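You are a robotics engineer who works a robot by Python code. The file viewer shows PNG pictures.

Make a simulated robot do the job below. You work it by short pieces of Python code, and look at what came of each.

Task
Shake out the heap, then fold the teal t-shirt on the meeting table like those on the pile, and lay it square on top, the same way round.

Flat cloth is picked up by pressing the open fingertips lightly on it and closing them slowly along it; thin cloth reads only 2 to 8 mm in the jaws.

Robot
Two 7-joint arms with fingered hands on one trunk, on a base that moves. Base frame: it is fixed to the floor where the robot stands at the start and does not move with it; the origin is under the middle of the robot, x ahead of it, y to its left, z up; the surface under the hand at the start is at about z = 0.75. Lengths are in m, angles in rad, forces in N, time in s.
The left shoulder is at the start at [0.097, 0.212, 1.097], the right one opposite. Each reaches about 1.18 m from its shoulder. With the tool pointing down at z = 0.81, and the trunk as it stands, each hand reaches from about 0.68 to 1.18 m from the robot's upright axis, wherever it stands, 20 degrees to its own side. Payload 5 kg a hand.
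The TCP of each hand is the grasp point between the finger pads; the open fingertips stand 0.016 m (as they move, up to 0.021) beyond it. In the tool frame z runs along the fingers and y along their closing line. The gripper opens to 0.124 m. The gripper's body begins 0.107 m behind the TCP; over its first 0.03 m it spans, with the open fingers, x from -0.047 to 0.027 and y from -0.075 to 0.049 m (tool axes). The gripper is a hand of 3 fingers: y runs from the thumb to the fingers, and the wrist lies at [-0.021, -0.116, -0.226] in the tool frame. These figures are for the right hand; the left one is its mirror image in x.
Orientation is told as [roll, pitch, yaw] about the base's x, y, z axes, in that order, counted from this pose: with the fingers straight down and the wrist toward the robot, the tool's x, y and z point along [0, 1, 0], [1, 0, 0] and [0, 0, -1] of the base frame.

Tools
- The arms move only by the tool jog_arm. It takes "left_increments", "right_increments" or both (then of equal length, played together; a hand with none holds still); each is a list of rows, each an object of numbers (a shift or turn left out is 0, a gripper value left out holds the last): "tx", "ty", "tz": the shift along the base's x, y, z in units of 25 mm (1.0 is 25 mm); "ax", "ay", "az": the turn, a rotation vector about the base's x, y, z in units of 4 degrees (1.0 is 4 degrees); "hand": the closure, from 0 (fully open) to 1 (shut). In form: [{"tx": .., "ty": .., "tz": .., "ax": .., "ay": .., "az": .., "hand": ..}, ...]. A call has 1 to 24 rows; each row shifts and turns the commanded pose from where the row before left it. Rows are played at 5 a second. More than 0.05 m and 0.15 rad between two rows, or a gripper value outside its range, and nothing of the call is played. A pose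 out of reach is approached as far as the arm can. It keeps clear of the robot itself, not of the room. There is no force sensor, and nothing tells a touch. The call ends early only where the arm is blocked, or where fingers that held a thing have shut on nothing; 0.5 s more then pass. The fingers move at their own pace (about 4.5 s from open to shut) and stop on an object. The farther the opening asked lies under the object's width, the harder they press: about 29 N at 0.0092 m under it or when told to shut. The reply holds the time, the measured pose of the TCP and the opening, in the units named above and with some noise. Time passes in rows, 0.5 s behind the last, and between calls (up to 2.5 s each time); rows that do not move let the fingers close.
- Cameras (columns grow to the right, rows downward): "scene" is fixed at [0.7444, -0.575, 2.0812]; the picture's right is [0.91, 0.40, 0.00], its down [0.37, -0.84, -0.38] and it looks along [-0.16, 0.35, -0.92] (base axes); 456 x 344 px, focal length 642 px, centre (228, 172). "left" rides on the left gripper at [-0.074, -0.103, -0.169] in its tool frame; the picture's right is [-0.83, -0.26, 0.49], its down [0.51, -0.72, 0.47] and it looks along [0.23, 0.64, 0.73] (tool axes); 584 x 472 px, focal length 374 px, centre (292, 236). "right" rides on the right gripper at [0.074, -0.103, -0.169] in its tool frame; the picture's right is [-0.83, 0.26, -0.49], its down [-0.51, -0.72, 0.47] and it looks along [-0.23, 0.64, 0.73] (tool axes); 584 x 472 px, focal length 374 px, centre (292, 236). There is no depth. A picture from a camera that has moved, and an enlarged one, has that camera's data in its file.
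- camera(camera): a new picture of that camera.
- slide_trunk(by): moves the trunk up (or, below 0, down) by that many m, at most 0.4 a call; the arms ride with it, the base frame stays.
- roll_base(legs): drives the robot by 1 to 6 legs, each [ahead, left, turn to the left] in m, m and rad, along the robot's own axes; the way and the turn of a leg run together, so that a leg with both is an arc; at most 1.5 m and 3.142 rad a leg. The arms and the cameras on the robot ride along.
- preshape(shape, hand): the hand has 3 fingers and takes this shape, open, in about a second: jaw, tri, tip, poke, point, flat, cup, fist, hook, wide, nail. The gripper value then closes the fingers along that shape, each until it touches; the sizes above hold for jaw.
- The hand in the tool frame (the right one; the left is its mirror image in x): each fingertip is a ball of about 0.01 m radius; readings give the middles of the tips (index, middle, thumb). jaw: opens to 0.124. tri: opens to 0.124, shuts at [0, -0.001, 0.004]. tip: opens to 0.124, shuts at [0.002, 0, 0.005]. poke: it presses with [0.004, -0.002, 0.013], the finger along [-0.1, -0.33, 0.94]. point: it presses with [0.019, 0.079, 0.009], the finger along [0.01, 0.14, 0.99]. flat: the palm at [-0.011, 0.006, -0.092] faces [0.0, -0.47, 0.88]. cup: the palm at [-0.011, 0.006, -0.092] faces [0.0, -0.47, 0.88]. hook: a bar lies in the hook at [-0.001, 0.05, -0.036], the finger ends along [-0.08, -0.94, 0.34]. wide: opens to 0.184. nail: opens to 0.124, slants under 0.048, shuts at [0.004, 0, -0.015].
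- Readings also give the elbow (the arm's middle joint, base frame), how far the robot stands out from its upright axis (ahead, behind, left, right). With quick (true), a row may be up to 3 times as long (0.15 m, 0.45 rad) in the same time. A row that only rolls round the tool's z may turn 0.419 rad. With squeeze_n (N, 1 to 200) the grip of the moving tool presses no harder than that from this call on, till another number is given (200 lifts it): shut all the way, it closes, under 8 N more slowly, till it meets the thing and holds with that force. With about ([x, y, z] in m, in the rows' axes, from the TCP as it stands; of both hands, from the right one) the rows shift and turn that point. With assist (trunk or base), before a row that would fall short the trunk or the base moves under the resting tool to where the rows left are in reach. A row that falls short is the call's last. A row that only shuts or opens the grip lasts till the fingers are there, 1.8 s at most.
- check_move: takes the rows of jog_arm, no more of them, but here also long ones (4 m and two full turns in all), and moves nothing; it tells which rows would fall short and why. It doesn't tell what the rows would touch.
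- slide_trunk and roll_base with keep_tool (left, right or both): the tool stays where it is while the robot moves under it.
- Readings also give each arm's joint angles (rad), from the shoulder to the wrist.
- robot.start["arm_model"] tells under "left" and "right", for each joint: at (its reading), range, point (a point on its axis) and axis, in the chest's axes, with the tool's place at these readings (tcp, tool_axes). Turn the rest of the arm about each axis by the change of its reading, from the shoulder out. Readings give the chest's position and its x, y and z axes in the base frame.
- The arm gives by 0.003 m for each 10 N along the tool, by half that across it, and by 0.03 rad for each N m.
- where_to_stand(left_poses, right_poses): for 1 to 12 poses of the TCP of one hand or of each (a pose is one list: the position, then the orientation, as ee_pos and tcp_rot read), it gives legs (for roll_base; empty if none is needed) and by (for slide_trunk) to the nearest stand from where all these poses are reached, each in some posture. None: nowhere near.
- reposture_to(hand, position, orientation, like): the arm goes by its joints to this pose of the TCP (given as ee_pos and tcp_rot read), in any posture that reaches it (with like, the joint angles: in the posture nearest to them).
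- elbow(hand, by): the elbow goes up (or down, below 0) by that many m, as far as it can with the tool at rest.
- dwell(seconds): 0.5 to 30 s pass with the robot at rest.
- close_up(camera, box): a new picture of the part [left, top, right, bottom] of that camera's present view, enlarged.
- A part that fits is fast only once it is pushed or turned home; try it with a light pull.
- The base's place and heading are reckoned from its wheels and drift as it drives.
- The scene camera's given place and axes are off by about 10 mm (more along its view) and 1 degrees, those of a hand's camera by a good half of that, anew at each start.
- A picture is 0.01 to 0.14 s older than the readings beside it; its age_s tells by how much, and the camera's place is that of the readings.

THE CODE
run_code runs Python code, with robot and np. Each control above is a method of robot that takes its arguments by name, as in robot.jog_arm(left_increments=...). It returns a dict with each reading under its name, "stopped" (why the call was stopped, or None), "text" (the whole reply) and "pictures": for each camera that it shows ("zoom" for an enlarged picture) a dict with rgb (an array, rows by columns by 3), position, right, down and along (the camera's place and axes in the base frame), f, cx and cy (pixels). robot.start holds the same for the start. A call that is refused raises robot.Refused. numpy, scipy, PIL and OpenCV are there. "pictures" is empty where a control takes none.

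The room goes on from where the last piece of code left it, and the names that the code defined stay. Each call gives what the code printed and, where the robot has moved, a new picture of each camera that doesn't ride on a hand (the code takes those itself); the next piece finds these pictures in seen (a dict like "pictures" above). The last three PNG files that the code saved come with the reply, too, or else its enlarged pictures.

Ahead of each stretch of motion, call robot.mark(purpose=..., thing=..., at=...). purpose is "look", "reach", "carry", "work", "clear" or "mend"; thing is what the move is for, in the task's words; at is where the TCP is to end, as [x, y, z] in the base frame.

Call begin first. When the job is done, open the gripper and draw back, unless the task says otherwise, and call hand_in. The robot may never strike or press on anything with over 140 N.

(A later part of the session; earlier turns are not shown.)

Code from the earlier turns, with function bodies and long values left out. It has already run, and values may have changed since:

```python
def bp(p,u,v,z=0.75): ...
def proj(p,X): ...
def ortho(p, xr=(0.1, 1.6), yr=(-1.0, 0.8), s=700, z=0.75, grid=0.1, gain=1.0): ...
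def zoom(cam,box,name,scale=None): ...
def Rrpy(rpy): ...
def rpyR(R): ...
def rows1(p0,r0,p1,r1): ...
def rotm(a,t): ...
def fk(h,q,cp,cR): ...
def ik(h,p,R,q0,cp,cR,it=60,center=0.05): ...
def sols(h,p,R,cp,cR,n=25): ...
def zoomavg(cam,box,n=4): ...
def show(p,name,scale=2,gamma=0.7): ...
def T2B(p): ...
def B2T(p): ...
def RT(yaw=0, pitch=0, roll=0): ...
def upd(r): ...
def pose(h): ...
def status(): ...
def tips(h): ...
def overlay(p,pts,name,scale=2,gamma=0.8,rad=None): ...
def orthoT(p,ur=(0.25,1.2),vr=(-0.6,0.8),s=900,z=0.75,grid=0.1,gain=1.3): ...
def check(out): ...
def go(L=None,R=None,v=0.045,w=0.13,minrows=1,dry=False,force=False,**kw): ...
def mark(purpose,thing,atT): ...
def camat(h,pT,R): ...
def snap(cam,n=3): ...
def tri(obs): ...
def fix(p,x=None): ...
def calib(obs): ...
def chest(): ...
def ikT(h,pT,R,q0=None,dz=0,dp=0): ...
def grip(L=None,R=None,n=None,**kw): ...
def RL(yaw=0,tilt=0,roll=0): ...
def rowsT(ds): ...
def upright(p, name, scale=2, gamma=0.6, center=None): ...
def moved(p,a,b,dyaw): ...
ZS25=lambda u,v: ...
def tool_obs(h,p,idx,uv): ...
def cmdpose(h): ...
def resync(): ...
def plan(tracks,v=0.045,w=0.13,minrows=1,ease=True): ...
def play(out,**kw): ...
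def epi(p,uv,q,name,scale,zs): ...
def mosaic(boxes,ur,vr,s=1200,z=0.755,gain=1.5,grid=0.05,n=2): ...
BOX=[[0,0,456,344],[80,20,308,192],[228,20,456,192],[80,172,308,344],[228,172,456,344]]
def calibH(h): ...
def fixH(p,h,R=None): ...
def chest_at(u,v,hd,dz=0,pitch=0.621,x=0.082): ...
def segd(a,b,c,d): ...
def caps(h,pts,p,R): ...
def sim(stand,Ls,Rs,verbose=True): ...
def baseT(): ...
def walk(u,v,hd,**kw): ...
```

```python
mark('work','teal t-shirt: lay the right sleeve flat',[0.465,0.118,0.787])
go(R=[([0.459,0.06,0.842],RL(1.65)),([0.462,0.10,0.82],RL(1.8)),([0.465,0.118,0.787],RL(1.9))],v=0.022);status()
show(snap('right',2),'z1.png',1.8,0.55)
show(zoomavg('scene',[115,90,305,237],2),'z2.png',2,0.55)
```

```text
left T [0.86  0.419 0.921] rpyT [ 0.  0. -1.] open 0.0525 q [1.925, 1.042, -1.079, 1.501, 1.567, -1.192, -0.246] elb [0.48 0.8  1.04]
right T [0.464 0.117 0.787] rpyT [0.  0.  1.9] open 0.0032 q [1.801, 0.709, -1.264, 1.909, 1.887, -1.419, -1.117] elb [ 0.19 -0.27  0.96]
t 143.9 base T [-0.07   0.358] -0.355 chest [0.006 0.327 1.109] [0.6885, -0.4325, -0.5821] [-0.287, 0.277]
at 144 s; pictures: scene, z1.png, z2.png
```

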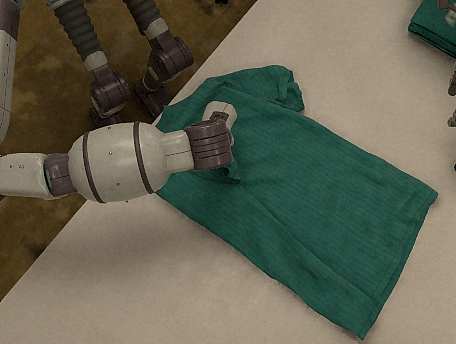

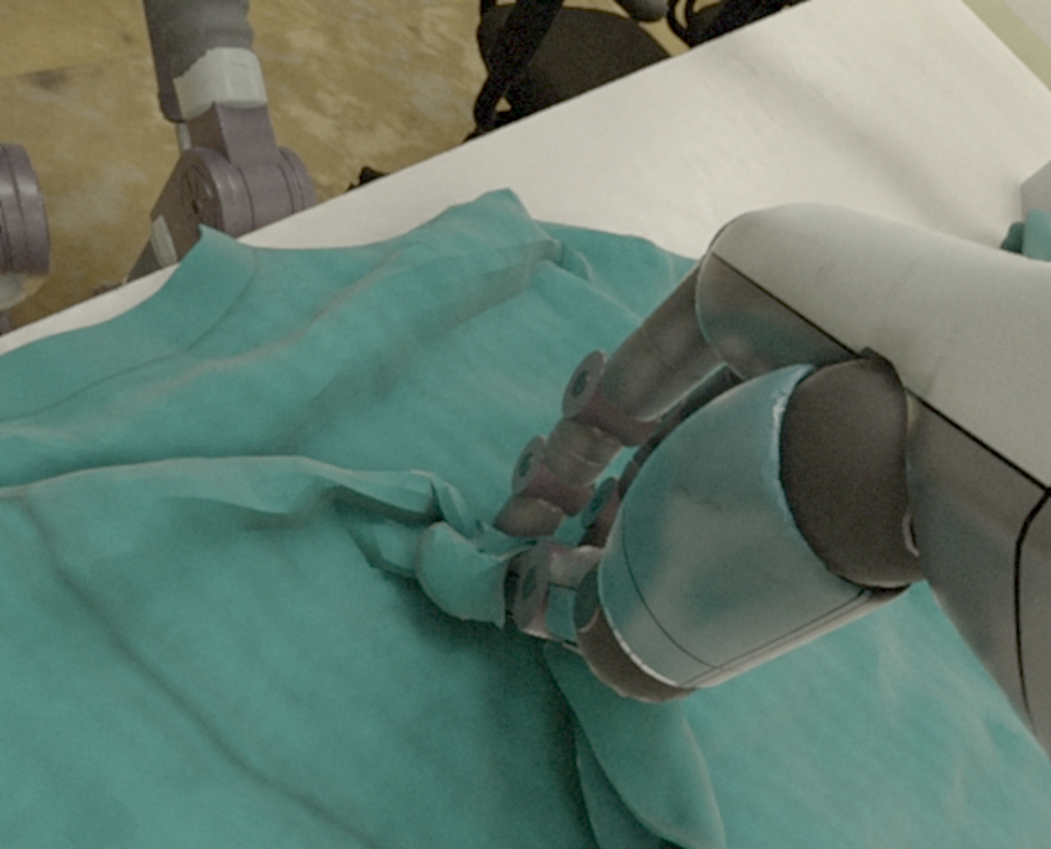

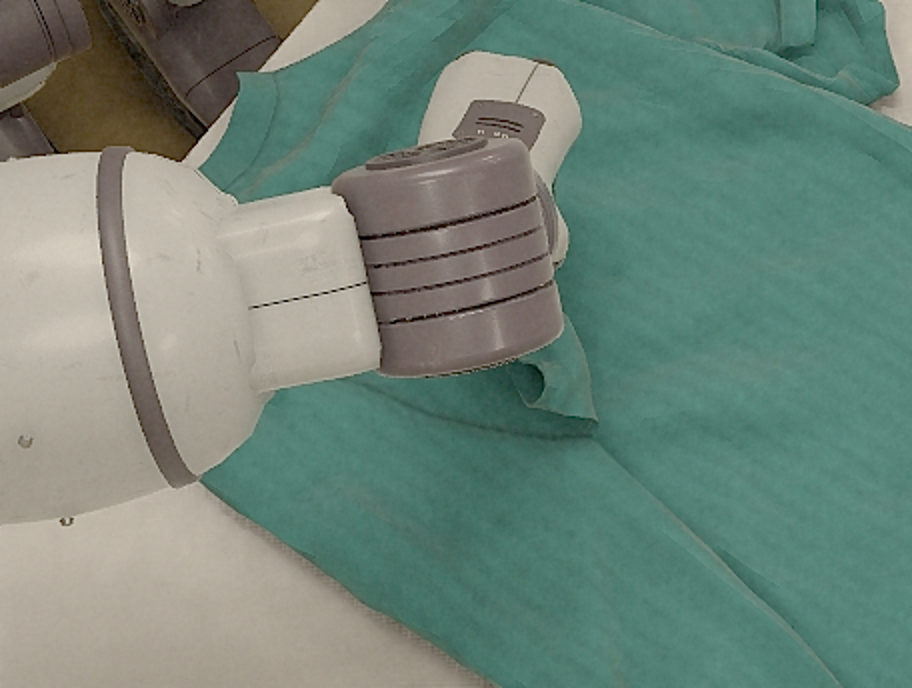

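```python
mosaic(BOX,(0.25,1.05),(-0.35,0.5),1300,z=0.76).save('z1.png')
PR=fixH(snap('right'),'right');orthoT(PR,(0.28,0.65),(-0.15,0.25),2400,z=0.765,grid=0.02,gain=1.4).save('z2.png')
PL=fixH(snap('left'),'left');show(PL,'z3.png',2,0.6)
```

```text
at 144 s; pictures: z1.png, z2.png, z3.png
```

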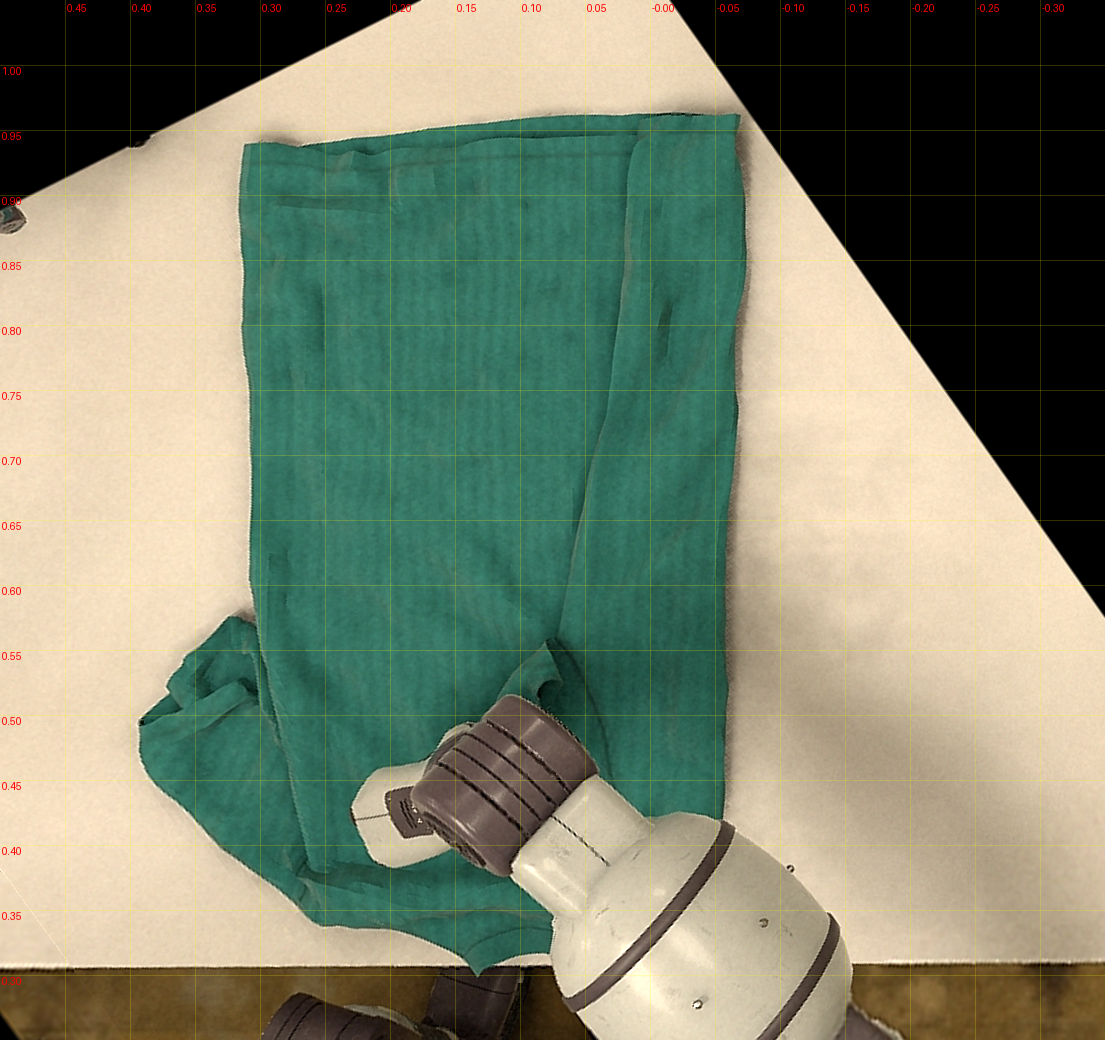

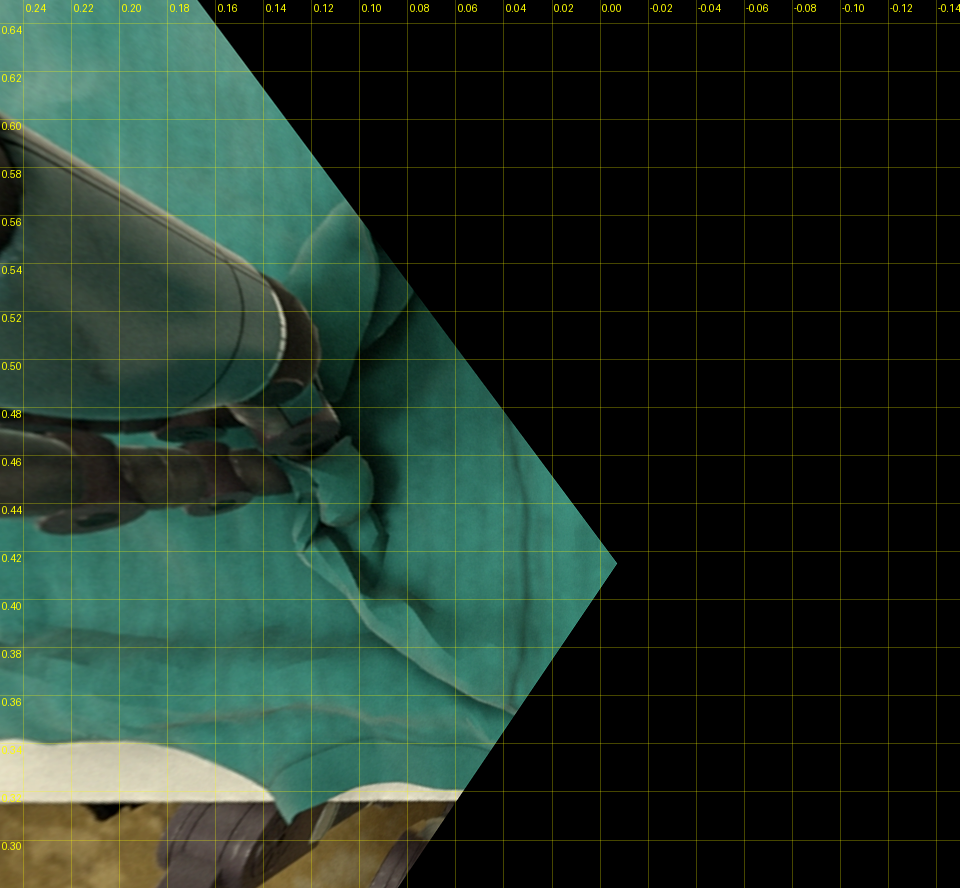

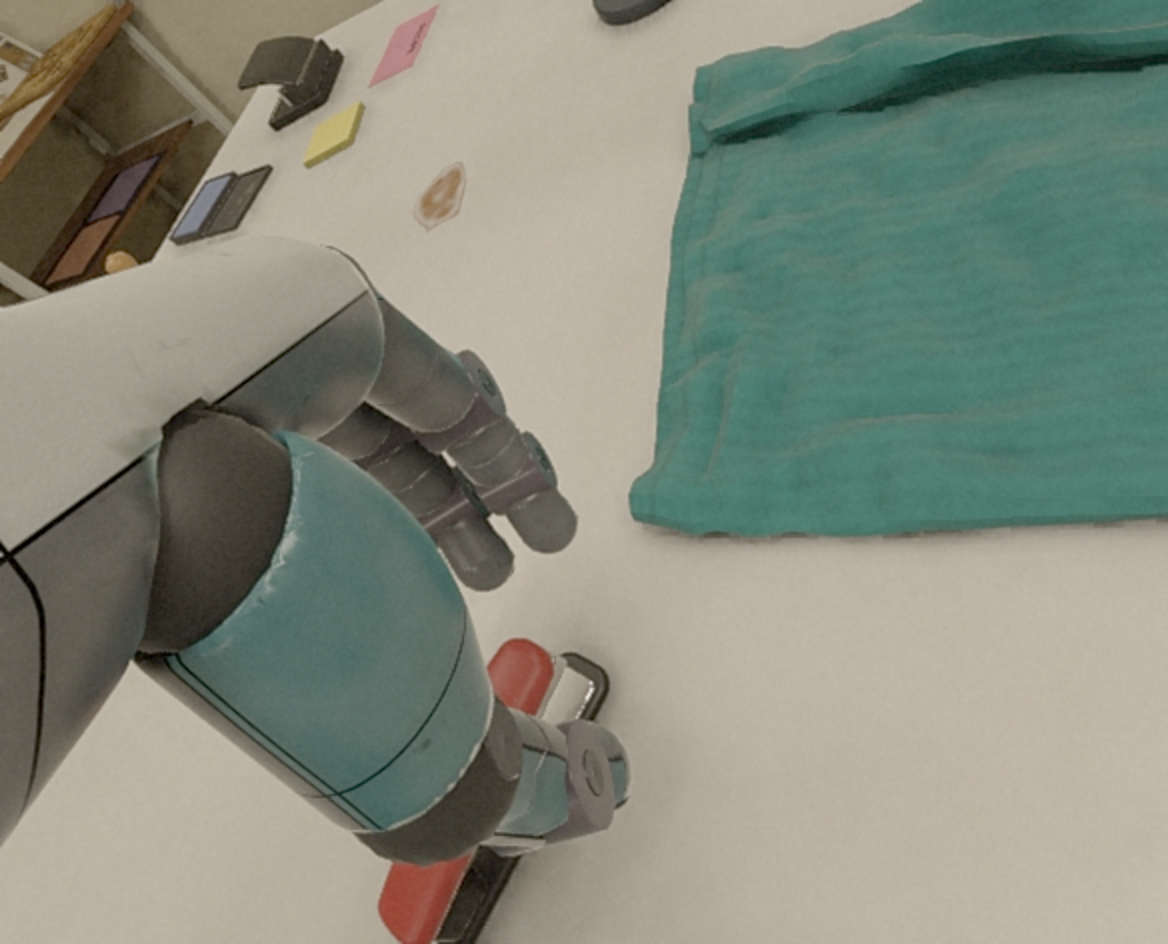

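```python
mark('mend','teal t-shirt: right fold',[0.463,0.074,0.787])
go(R=[([0.464,0.075,0.845],RL(1.75)),([0.463,0.0,0.895],RL(1.6)),([0.462,-0.06,0.895],RL(1.55))],v=0.03)
show(snap('scene',1),'z2.png',2,0.55)
go(R=[([0.462,0.0,0.868],RL(1.6)),([0.463,0.05,0.826],RL(1.7)),([0.463,0.074,0.787],RL(1.75))],v=0.026);status()
mosaic(BOX,(0.25,1.05),(-0.35,0.5),1300,z=0.76).save('z1.png')
PR=fixH(snap('right'),'right');show(PR,'z3.png',1.8,0.55)
```

```text
left T [0.86  0.419 0.92 ] rpyT [ 0.  0. -1.] open 0.0525 q [1.927, 1.042, -1.077, 1.501, 1.567, -1.194, -0.246] elb [0.48 0.8  1.04]
right T [0.463 0.073 0.787] rpyT [0.   0.   1.75] open 0.0032 q [1.791, 0.805, -1.244, 1.923, 1.881, -1.368, -1.068] elb [ 0.15 -0.29  0.97]
t 149.4 base T [-0.07   0.358] -0.355 chest [0.006 0.328 1.108] [0.6881, -0.4323, -0.5828] [-0.287, 0.277]
at 149 s; pictures: scene, z2.png, z1.png, z3.png
```

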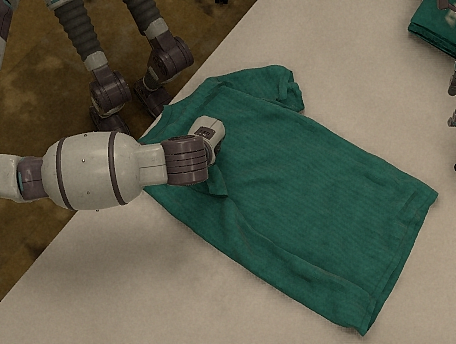

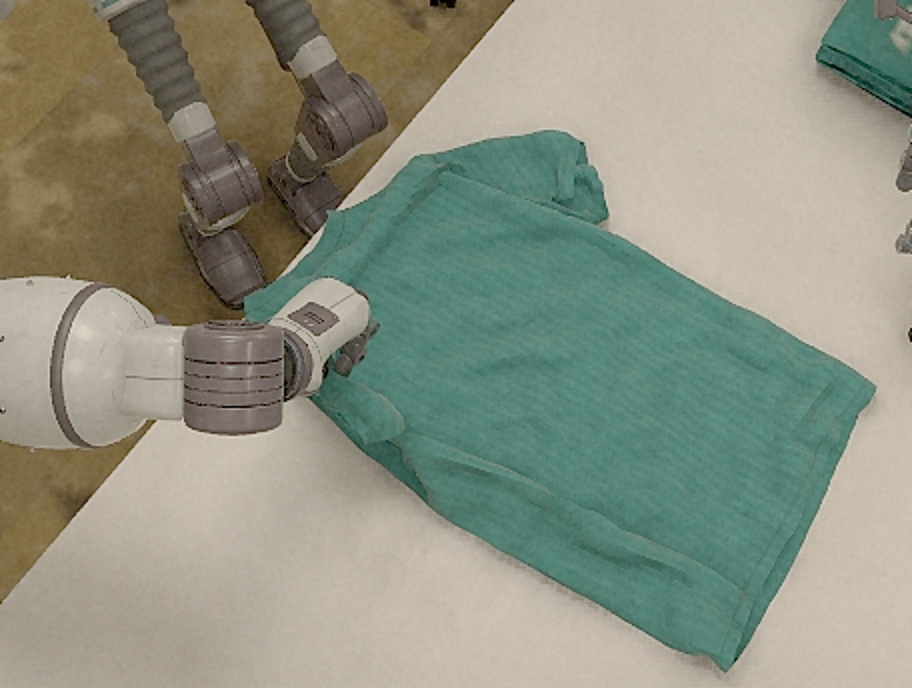

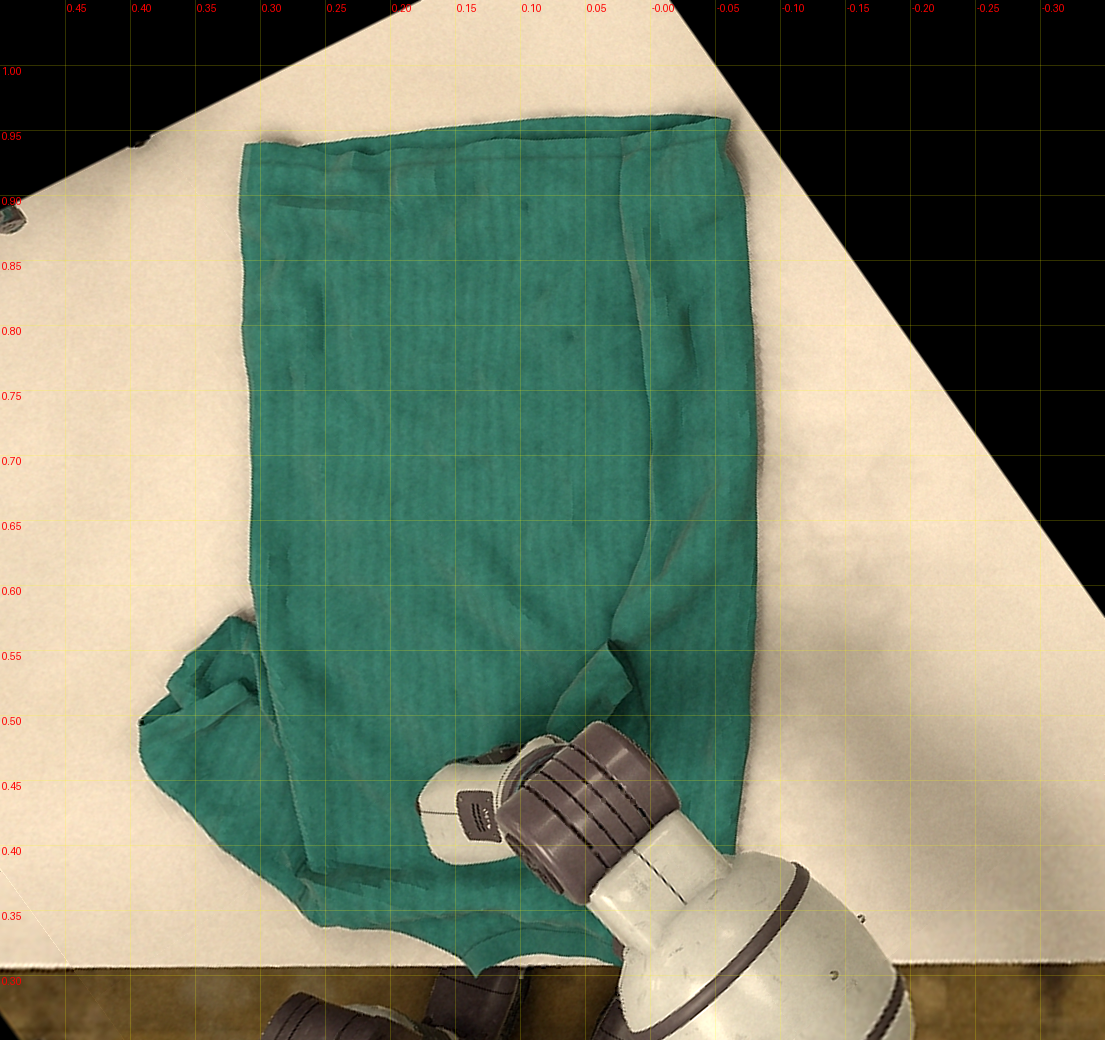

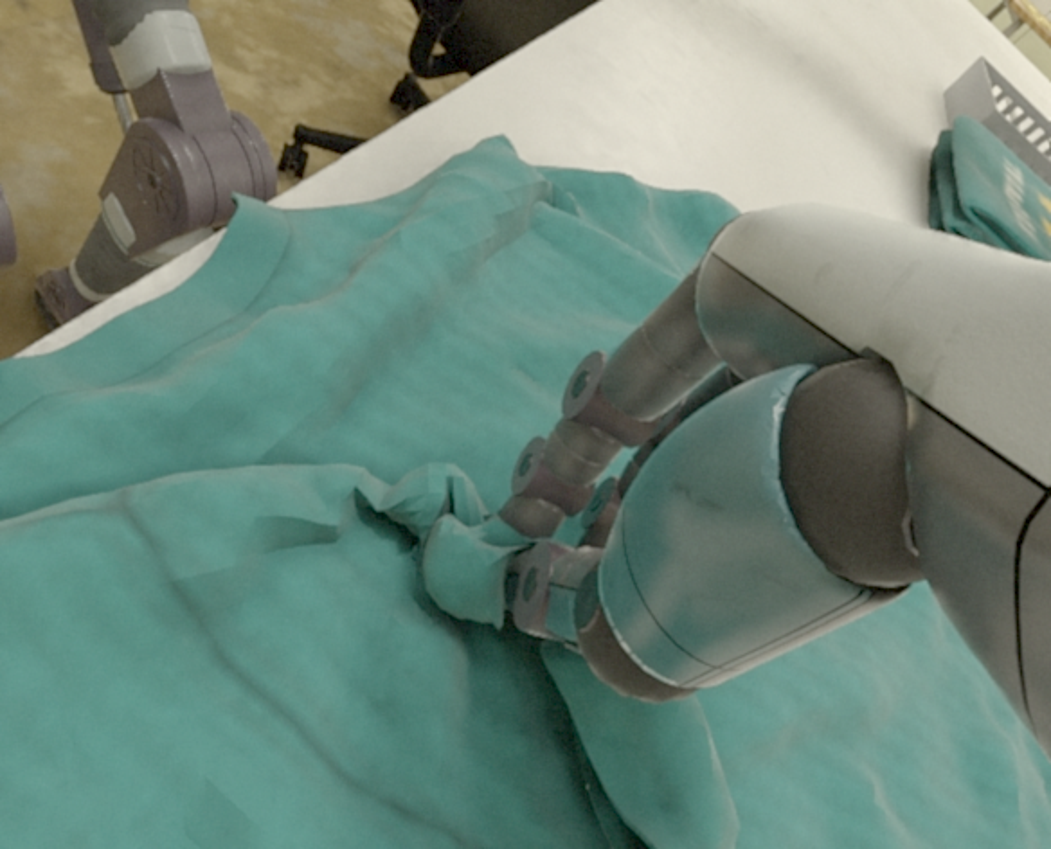

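```python
mark('clear','right sleeve of the teal t-shirt',[0.463,0.14,0.80])
grip(R=0.72,n=1)
mark('reach','left sleeve of the teal t-shirt',[0.45,0.30,0.90])
go(R=[([0.463,0.11,0.791],None,0.7),([0.463,0.15,0.803],None,0.66),([0.45,0.30,0.90],RL(1.7),0.58)],v=0.028);status()
```

```text
left T [0.86  0.419 0.92 ] rpyT [ 0.  0. -1.] open 0.0525 q [1.925, 1.042, -1.079, 1.501, 1.566, -1.192, -0.246] elb [0.48 0.8  1.04]
right T [0.45  0.299 0.9  ] rpyT [0.   0.01 1.7 ] open 0.0508 q [1.963, 0.447, -1.26, 2.04, 1.787, -1.286, -0.51] elb [ 0.3  -0.19  1.01]
t 153.2 base T [-0.07   0.358] -0.355 chest [0.006 0.327 1.11 ] [0.6886, -0.4326, -0.5819] [-0.287, 0.277]
at 153 s; pictures: scene
```

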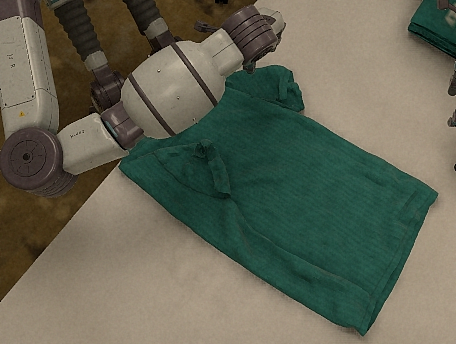

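```python
mosaic(BOX,(0.25,1.05),(-0.35,0.5),1300,z=0.76).save('z1.png')
PR=fixH(snap('right'),'right');show(PR,'z2.png',1.8,0.55)
show(zoomavg('scene',[115,110,285,237],2),'z3.png',2.3,0.55)
```

```text
at 153 s; pictures: z1.png, z2.png, z3.png
```

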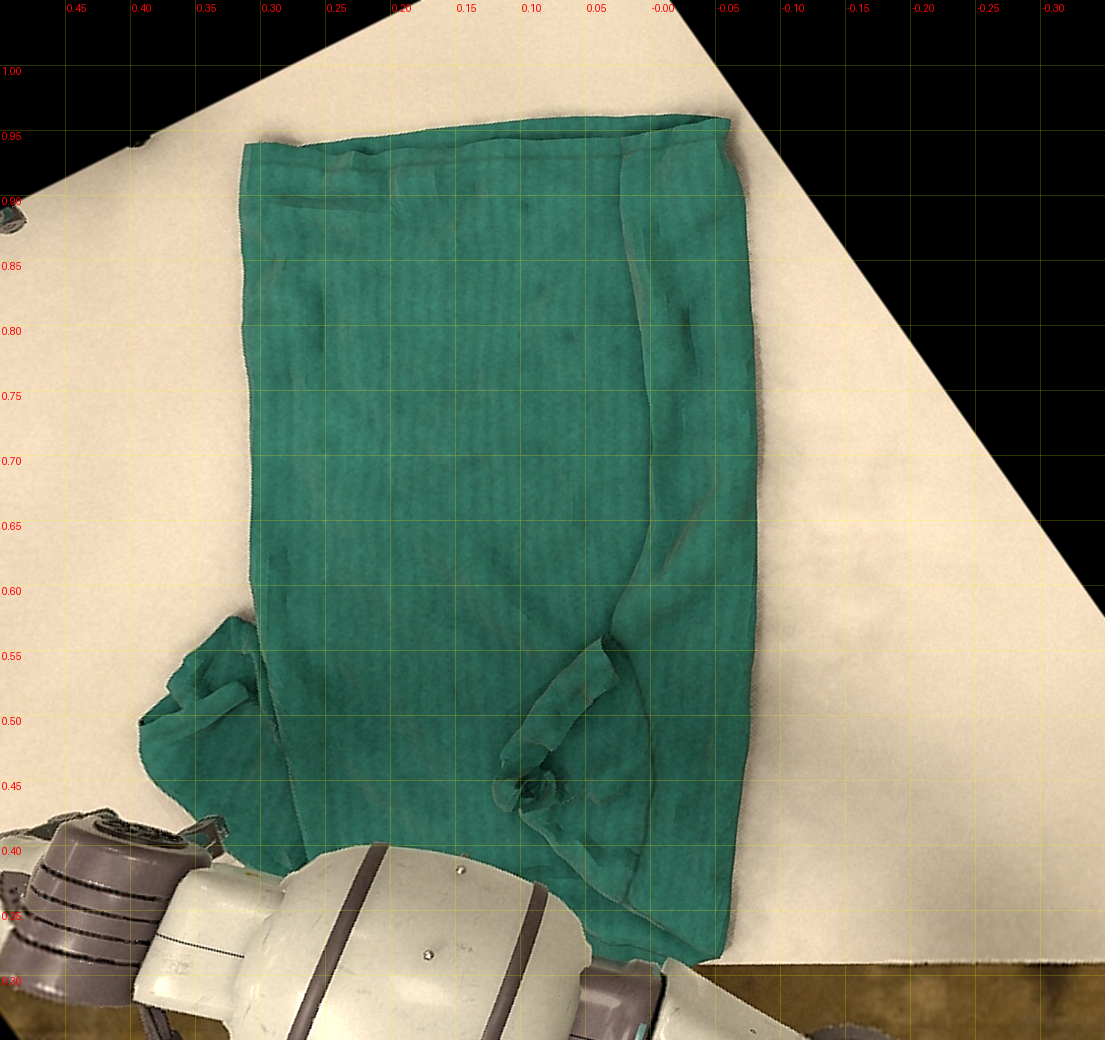

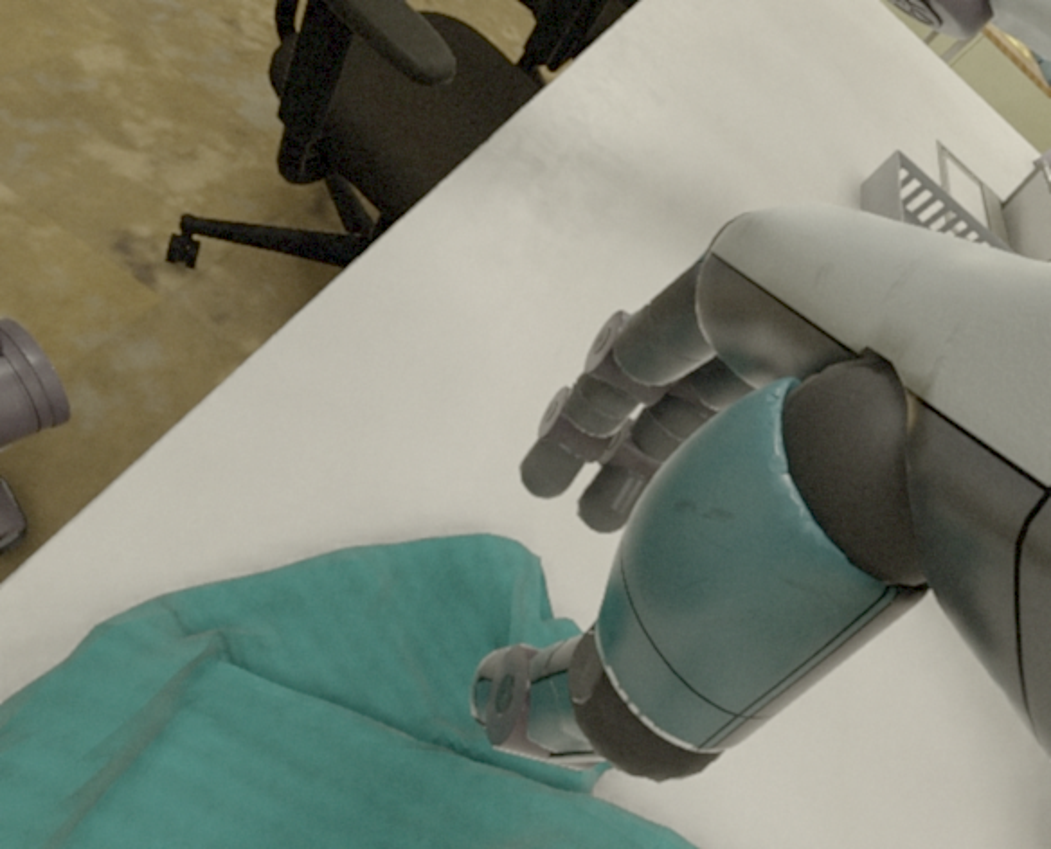

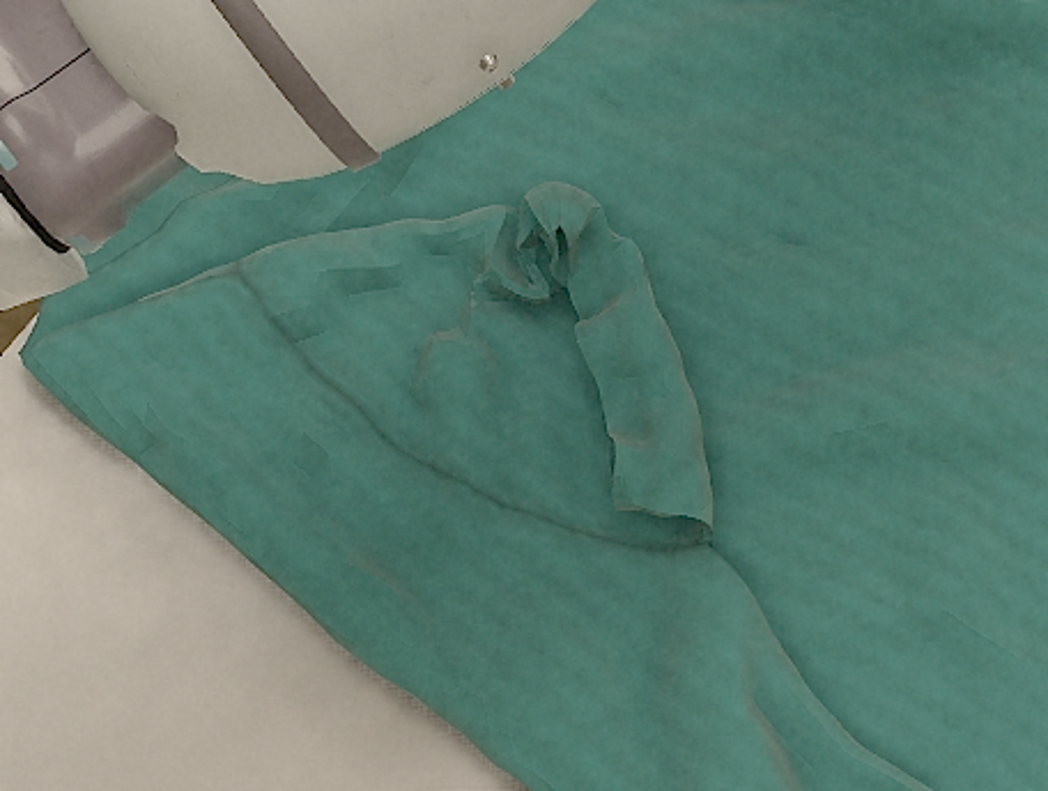

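```python
PL=fixH(snap('left'),'left')
orthoT(PL,(0.75,1.05),(0.1,0.5),2400,z=0.757,grid=0.02,gain=1.4).save('z1.png')
orthoT(PR,(0.28,0.62),(0.12,0.48),2400,z=0.757,grid=0.02,gain=1.4).save('z2.png')
upright(fixH(zoomavg('left',[290,190,450,310],3),'left'),'z3.png',1.7,0.55)
print('chair wheel',B2T(bp(PR,181/1.8,262/1.8,0.0)),'seat',B2T(bp(PR,285/1.8,175/1.8,0.45)),'arm',B2T(bp(PR,440/1.8,80/1.8,0.66)))
Rs=[([0.455,0.372,0.767],RL(2.1)),([0.45,0.35,0.85],RL(1.9)),([0.45,0.2,0.93],RL(1.55)),([0.455,0.05,0.80],RL(1.05))]
Ls=[([0.915,0.295,0.767],RL(-1.35)),([0.92,0.28,0.81],RL(-1.35)),([0.92,0.2,0.85],RL(-1.38)),([0.92,0.13,0.78],RL(-1.4))]
print(sim(baseT(),Ls,Rs))
```

```text
chair wheel [-0.103  0.951  0.   ] seat [0.09  0.828 0.45 ] arm [0.199 0.872 0.66 ]
 l err0.000 mg0.82 q4 1.07 elb[0.54 0.65 0.96] r err0.000 mg0.66 q4 1.85 elb[ 0.33 -0.11  0.94] clear 0.15 lamp 0.49
 l err0.000 mg0.75 q4 1.05 elb[0.55 0.63 0.97] r err0.000 mg0.55 q4 1.96 elb[ 0.33 -0.14  0.98] clear 0.13 lamp 0.47
 l err0.000 mg0.72 q4 0.96 elb[0.56 0.57 1.  ] r err0.000 mg0.42 q4 2.09 elb[ 0.22 -0.26  1.02] clear 0.22 lamp 0.39
 l err0.000 mg0.76 q4 0.80 elb[0.56 0.5  0.97] r err0.000 mg0.38 q4 2.13 elb[ 0.06 -0.32  0.97] clear 0.28 lamp 0.33
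(np.float64(0.38), np.float64(0.13), np.float64(0.328))
at 153 s; pictures: z1.png, z2.png, z3.png
```

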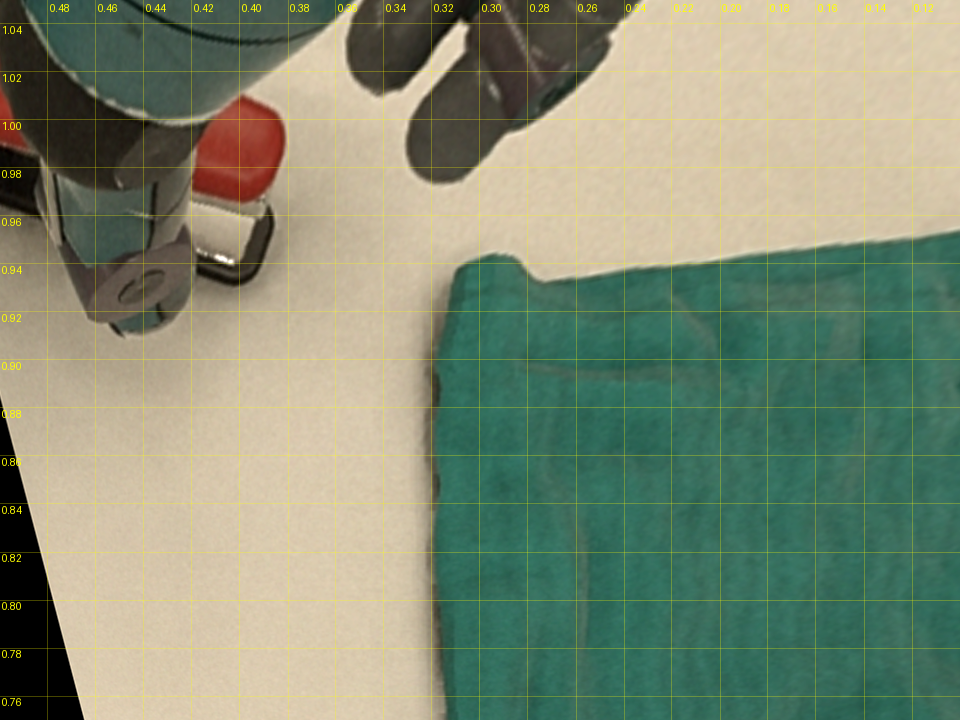

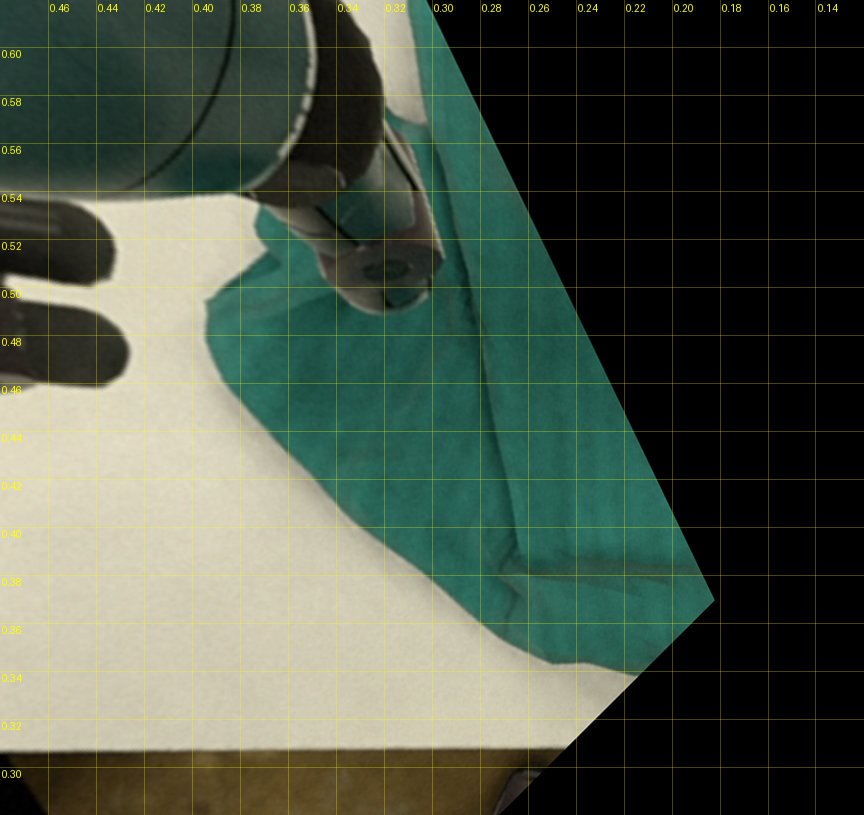

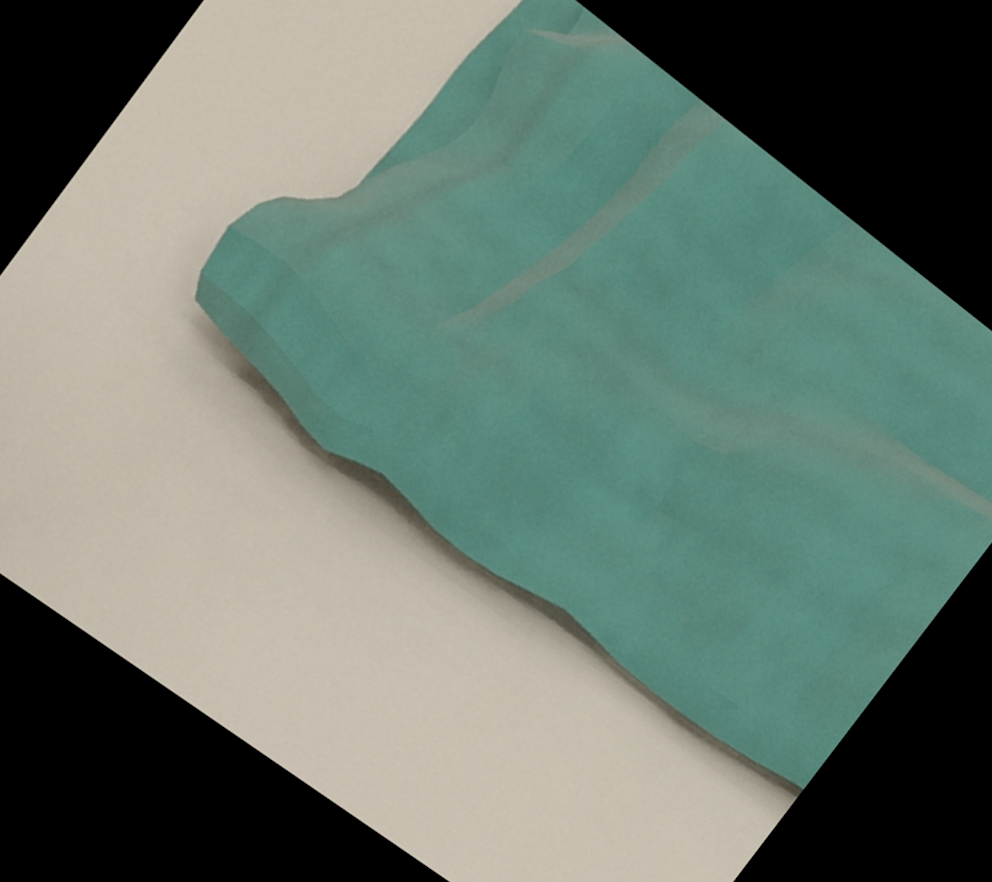

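```python
mark('reach','left sleeve and hem corner of the teal t-shirt',[0.908,0.31,0.764])
go(L=[([0.90,0.325,0.84],RL(-1.35),0.58),([0.908,0.31,0.795],RL(-1.4),0.58),([0.908,0.31,0.764],RL(-1.4),0.58)],
   R=[([0.455,0.365,0.84],RL(2.05),0.58),([0.456,0.374,0.795],RL(2.1),0.58),([0.456,0.374,0.764],RL(2.1),0.58)],v=0.028)
status()
show(zoomavg('left',[220,200,460,440],1),'z1.png',1.5,0.6);show(zoomavg('right',[124,200,364,440],1),'z2.png',1.5,0.6)
```

```text
left T [0.907 0.31  0.765] rpyT [ 0.  -0.  -1.4] open 0.051 q [1.827, 0.721, -1.108, 1.084, 1.693, -1.162, -0.836] elb [0.54 0.67 0.98]
right T [0.456 0.372 0.767] rpyT [0.   0.01 2.1 ] open 0.0512 q [1.833, 0.244, -1.41, 1.838, 1.759, -1.333, -0.935] elb [ 0.33 -0.11  0.94]
t 155.4 base T [-0.07   0.358] -0.355 chest [0.005 0.328 1.109] [0.689, -0.4326, -0.5815] [-0.287, 0.277]
at 155 s; pictures: scene, z1.png, z2.png
```

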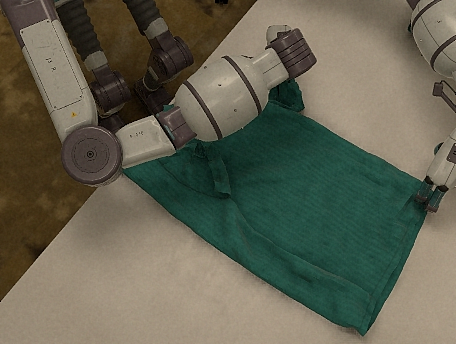

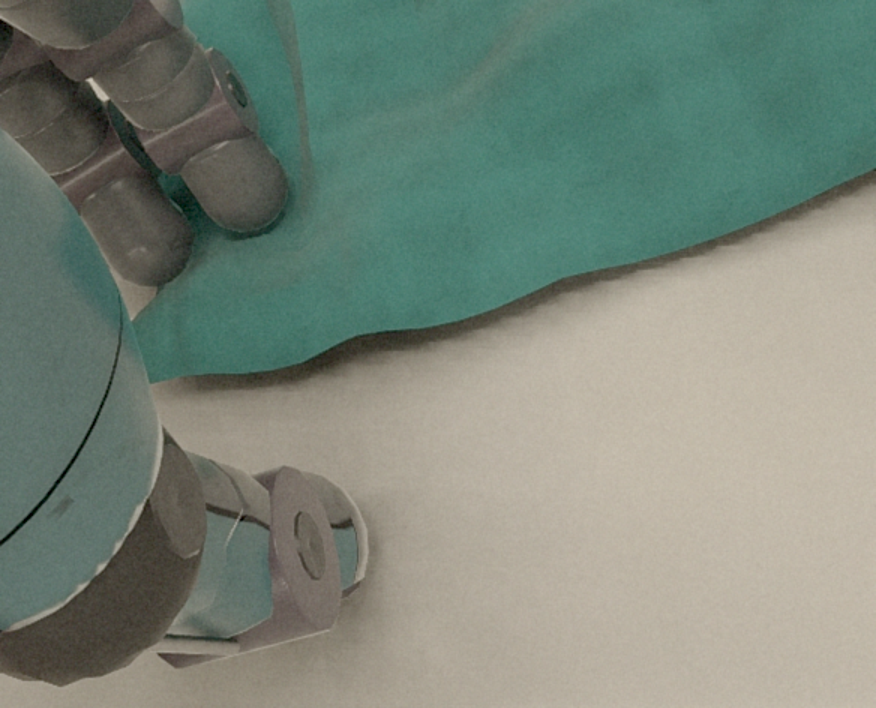

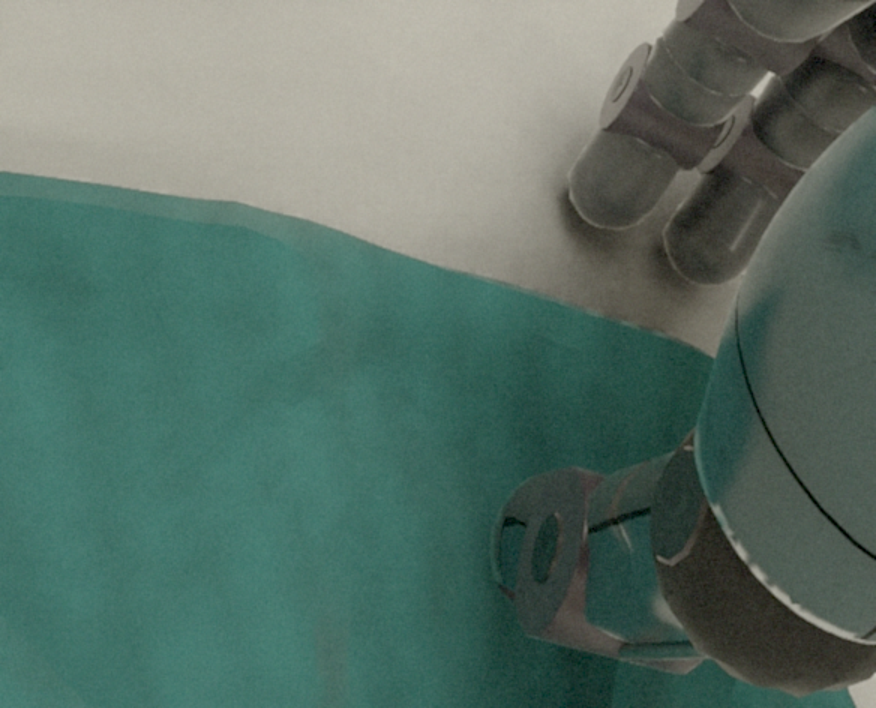

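```python
mark('reach','left sleeve and hem corner of the teal t-shirt',[0.909,0.298,0.764])
go(L=[([0.909,0.298,0.764],None,1.0)],R=[([0.458,0.37,0.7645],None,1.0)],minrows=11)
play({h:[dict(hand=1.0,tz=0.004)]*3 for h in ['left','right']})
status()
show(zoomavg('left',[220,200,460,440],1),'z1.png',1.5,0.6);show(zoomavg('right',[124,200,364,440],1),'z2.png',1.5,0.6)
mosaic(BOX,(0.25,1.05),(-0.35,0.5),1300,z=0.76).save('z3.png')
```

```text
left T [0.909 0.298 0.765] rpyT [ 0.   0.  -1.4] open 0.0018 q [1.833, 0.7, -1.11, 1.072, 1.684, -1.162, -0.829] elb [0.54 0.66 0.98]
right T [0.457 0.369 0.766] rpyT [ 0.01 -0.    2.1 ] open 0.0035 q [1.827, 0.251, -1.405, 1.833, 1.77, -1.337, -0.948] elb [ 0.33 -0.11  0.93]
t 160.0 base T [-0.07   0.358] -0.355 chest [0.005 0.327 1.109] [0.6887, -0.4324, -0.582] [-0.287, 0.277]
at 160 s; pictures: scene, z1.png, z2.png, z3.png
```

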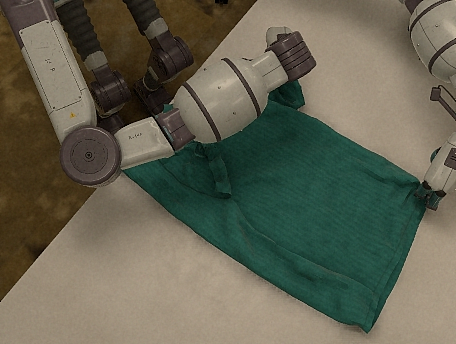

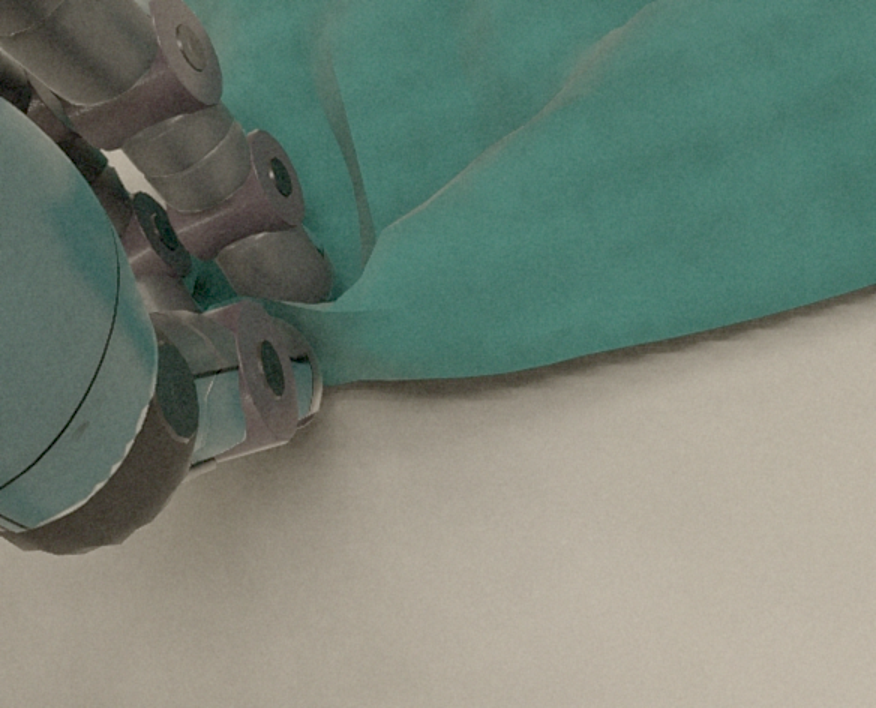

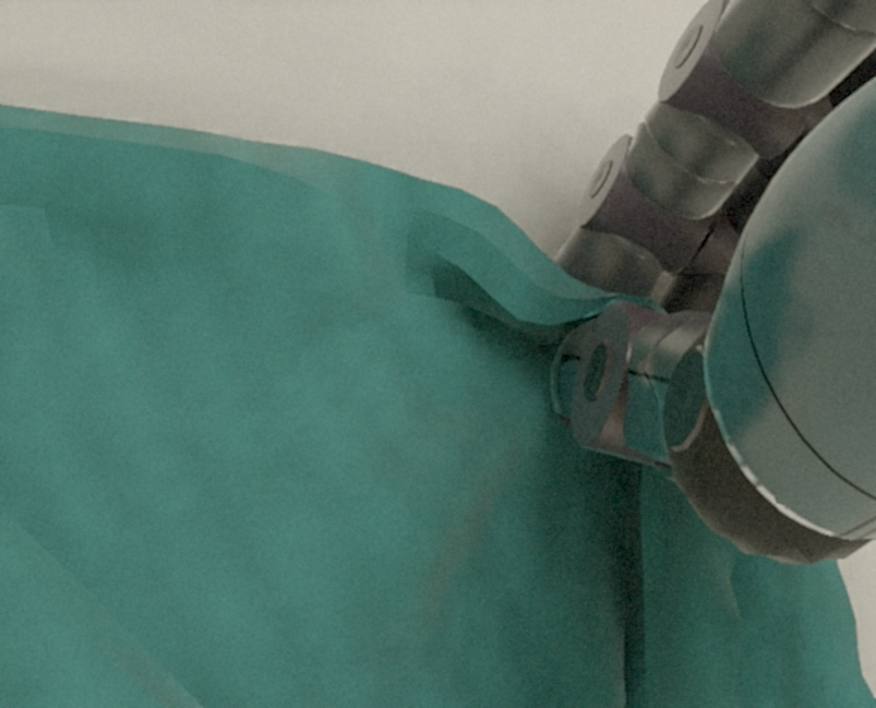

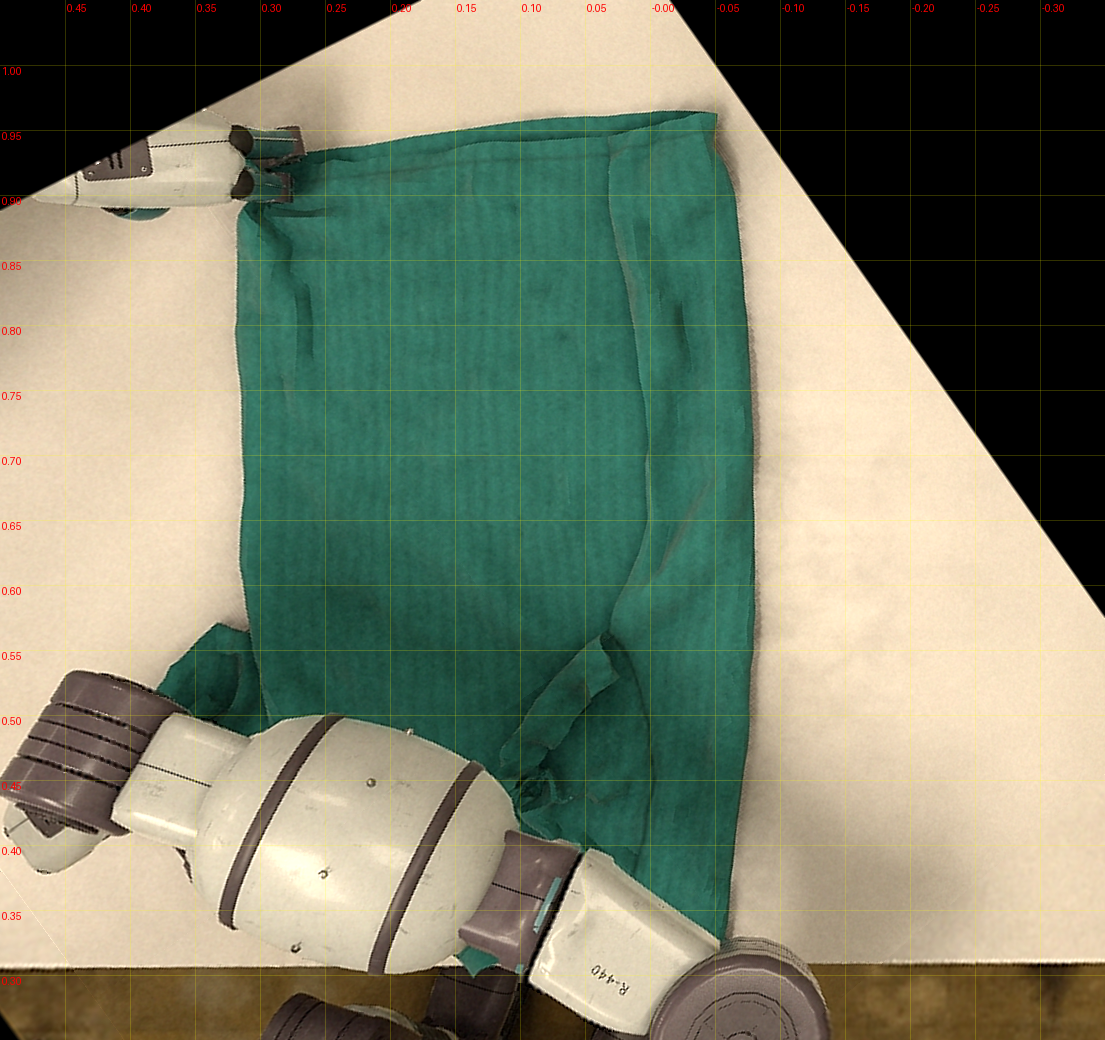

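```python
mark('work','teal t-shirt: fold the left side in',[0.91,0.212,0.848])
go(L=[([0.909,0.288,0.80],RL(-1.4)),([0.91,0.255,0.835],RL(-1.42)),([0.91,0.212,0.848],RL(-1.45))],
   R=[([0.455,0.355,0.83],RL(2.0)),([0.452,0.29,0.897],RL(1.8)),([0.451,0.20,0.922],RL(1.55))],v=0.03)
status()
show(snap('scene'),'z1.png',2.5,0.6)
PL=fixH(snap('left',1),'left');PR=fixH(snap('right',1),'right');show(PL,'z2.png',1.6,0.6);show(PR,'z3.png',1.6,0.6)
```

```text
left T [0.91  0.212 0.848] rpyT [ 0.    0.   -1.45] open 0.0 q [1.965, 0.567, -1.129, 0.991, 1.674, -1.246, -0.775] elb [0.56 0.59 1.02]
right T [0.45  0.199 0.921] rpyT [-0.    0.    1.55] open 0.0035 q [1.97, 0.654, -1.197, 2.086, 1.845, -1.3, -0.517] elb [ 0.22 -0.26  1.02]
t 162.9 base T [-0.07   0.358] -0.355 chest [0.006 0.328 1.109] [0.6883, -0.4325, -0.5823] [-0.287, 0.277]
at 163 s; pictures: scene, z1.png, z2.png, z3.png
```

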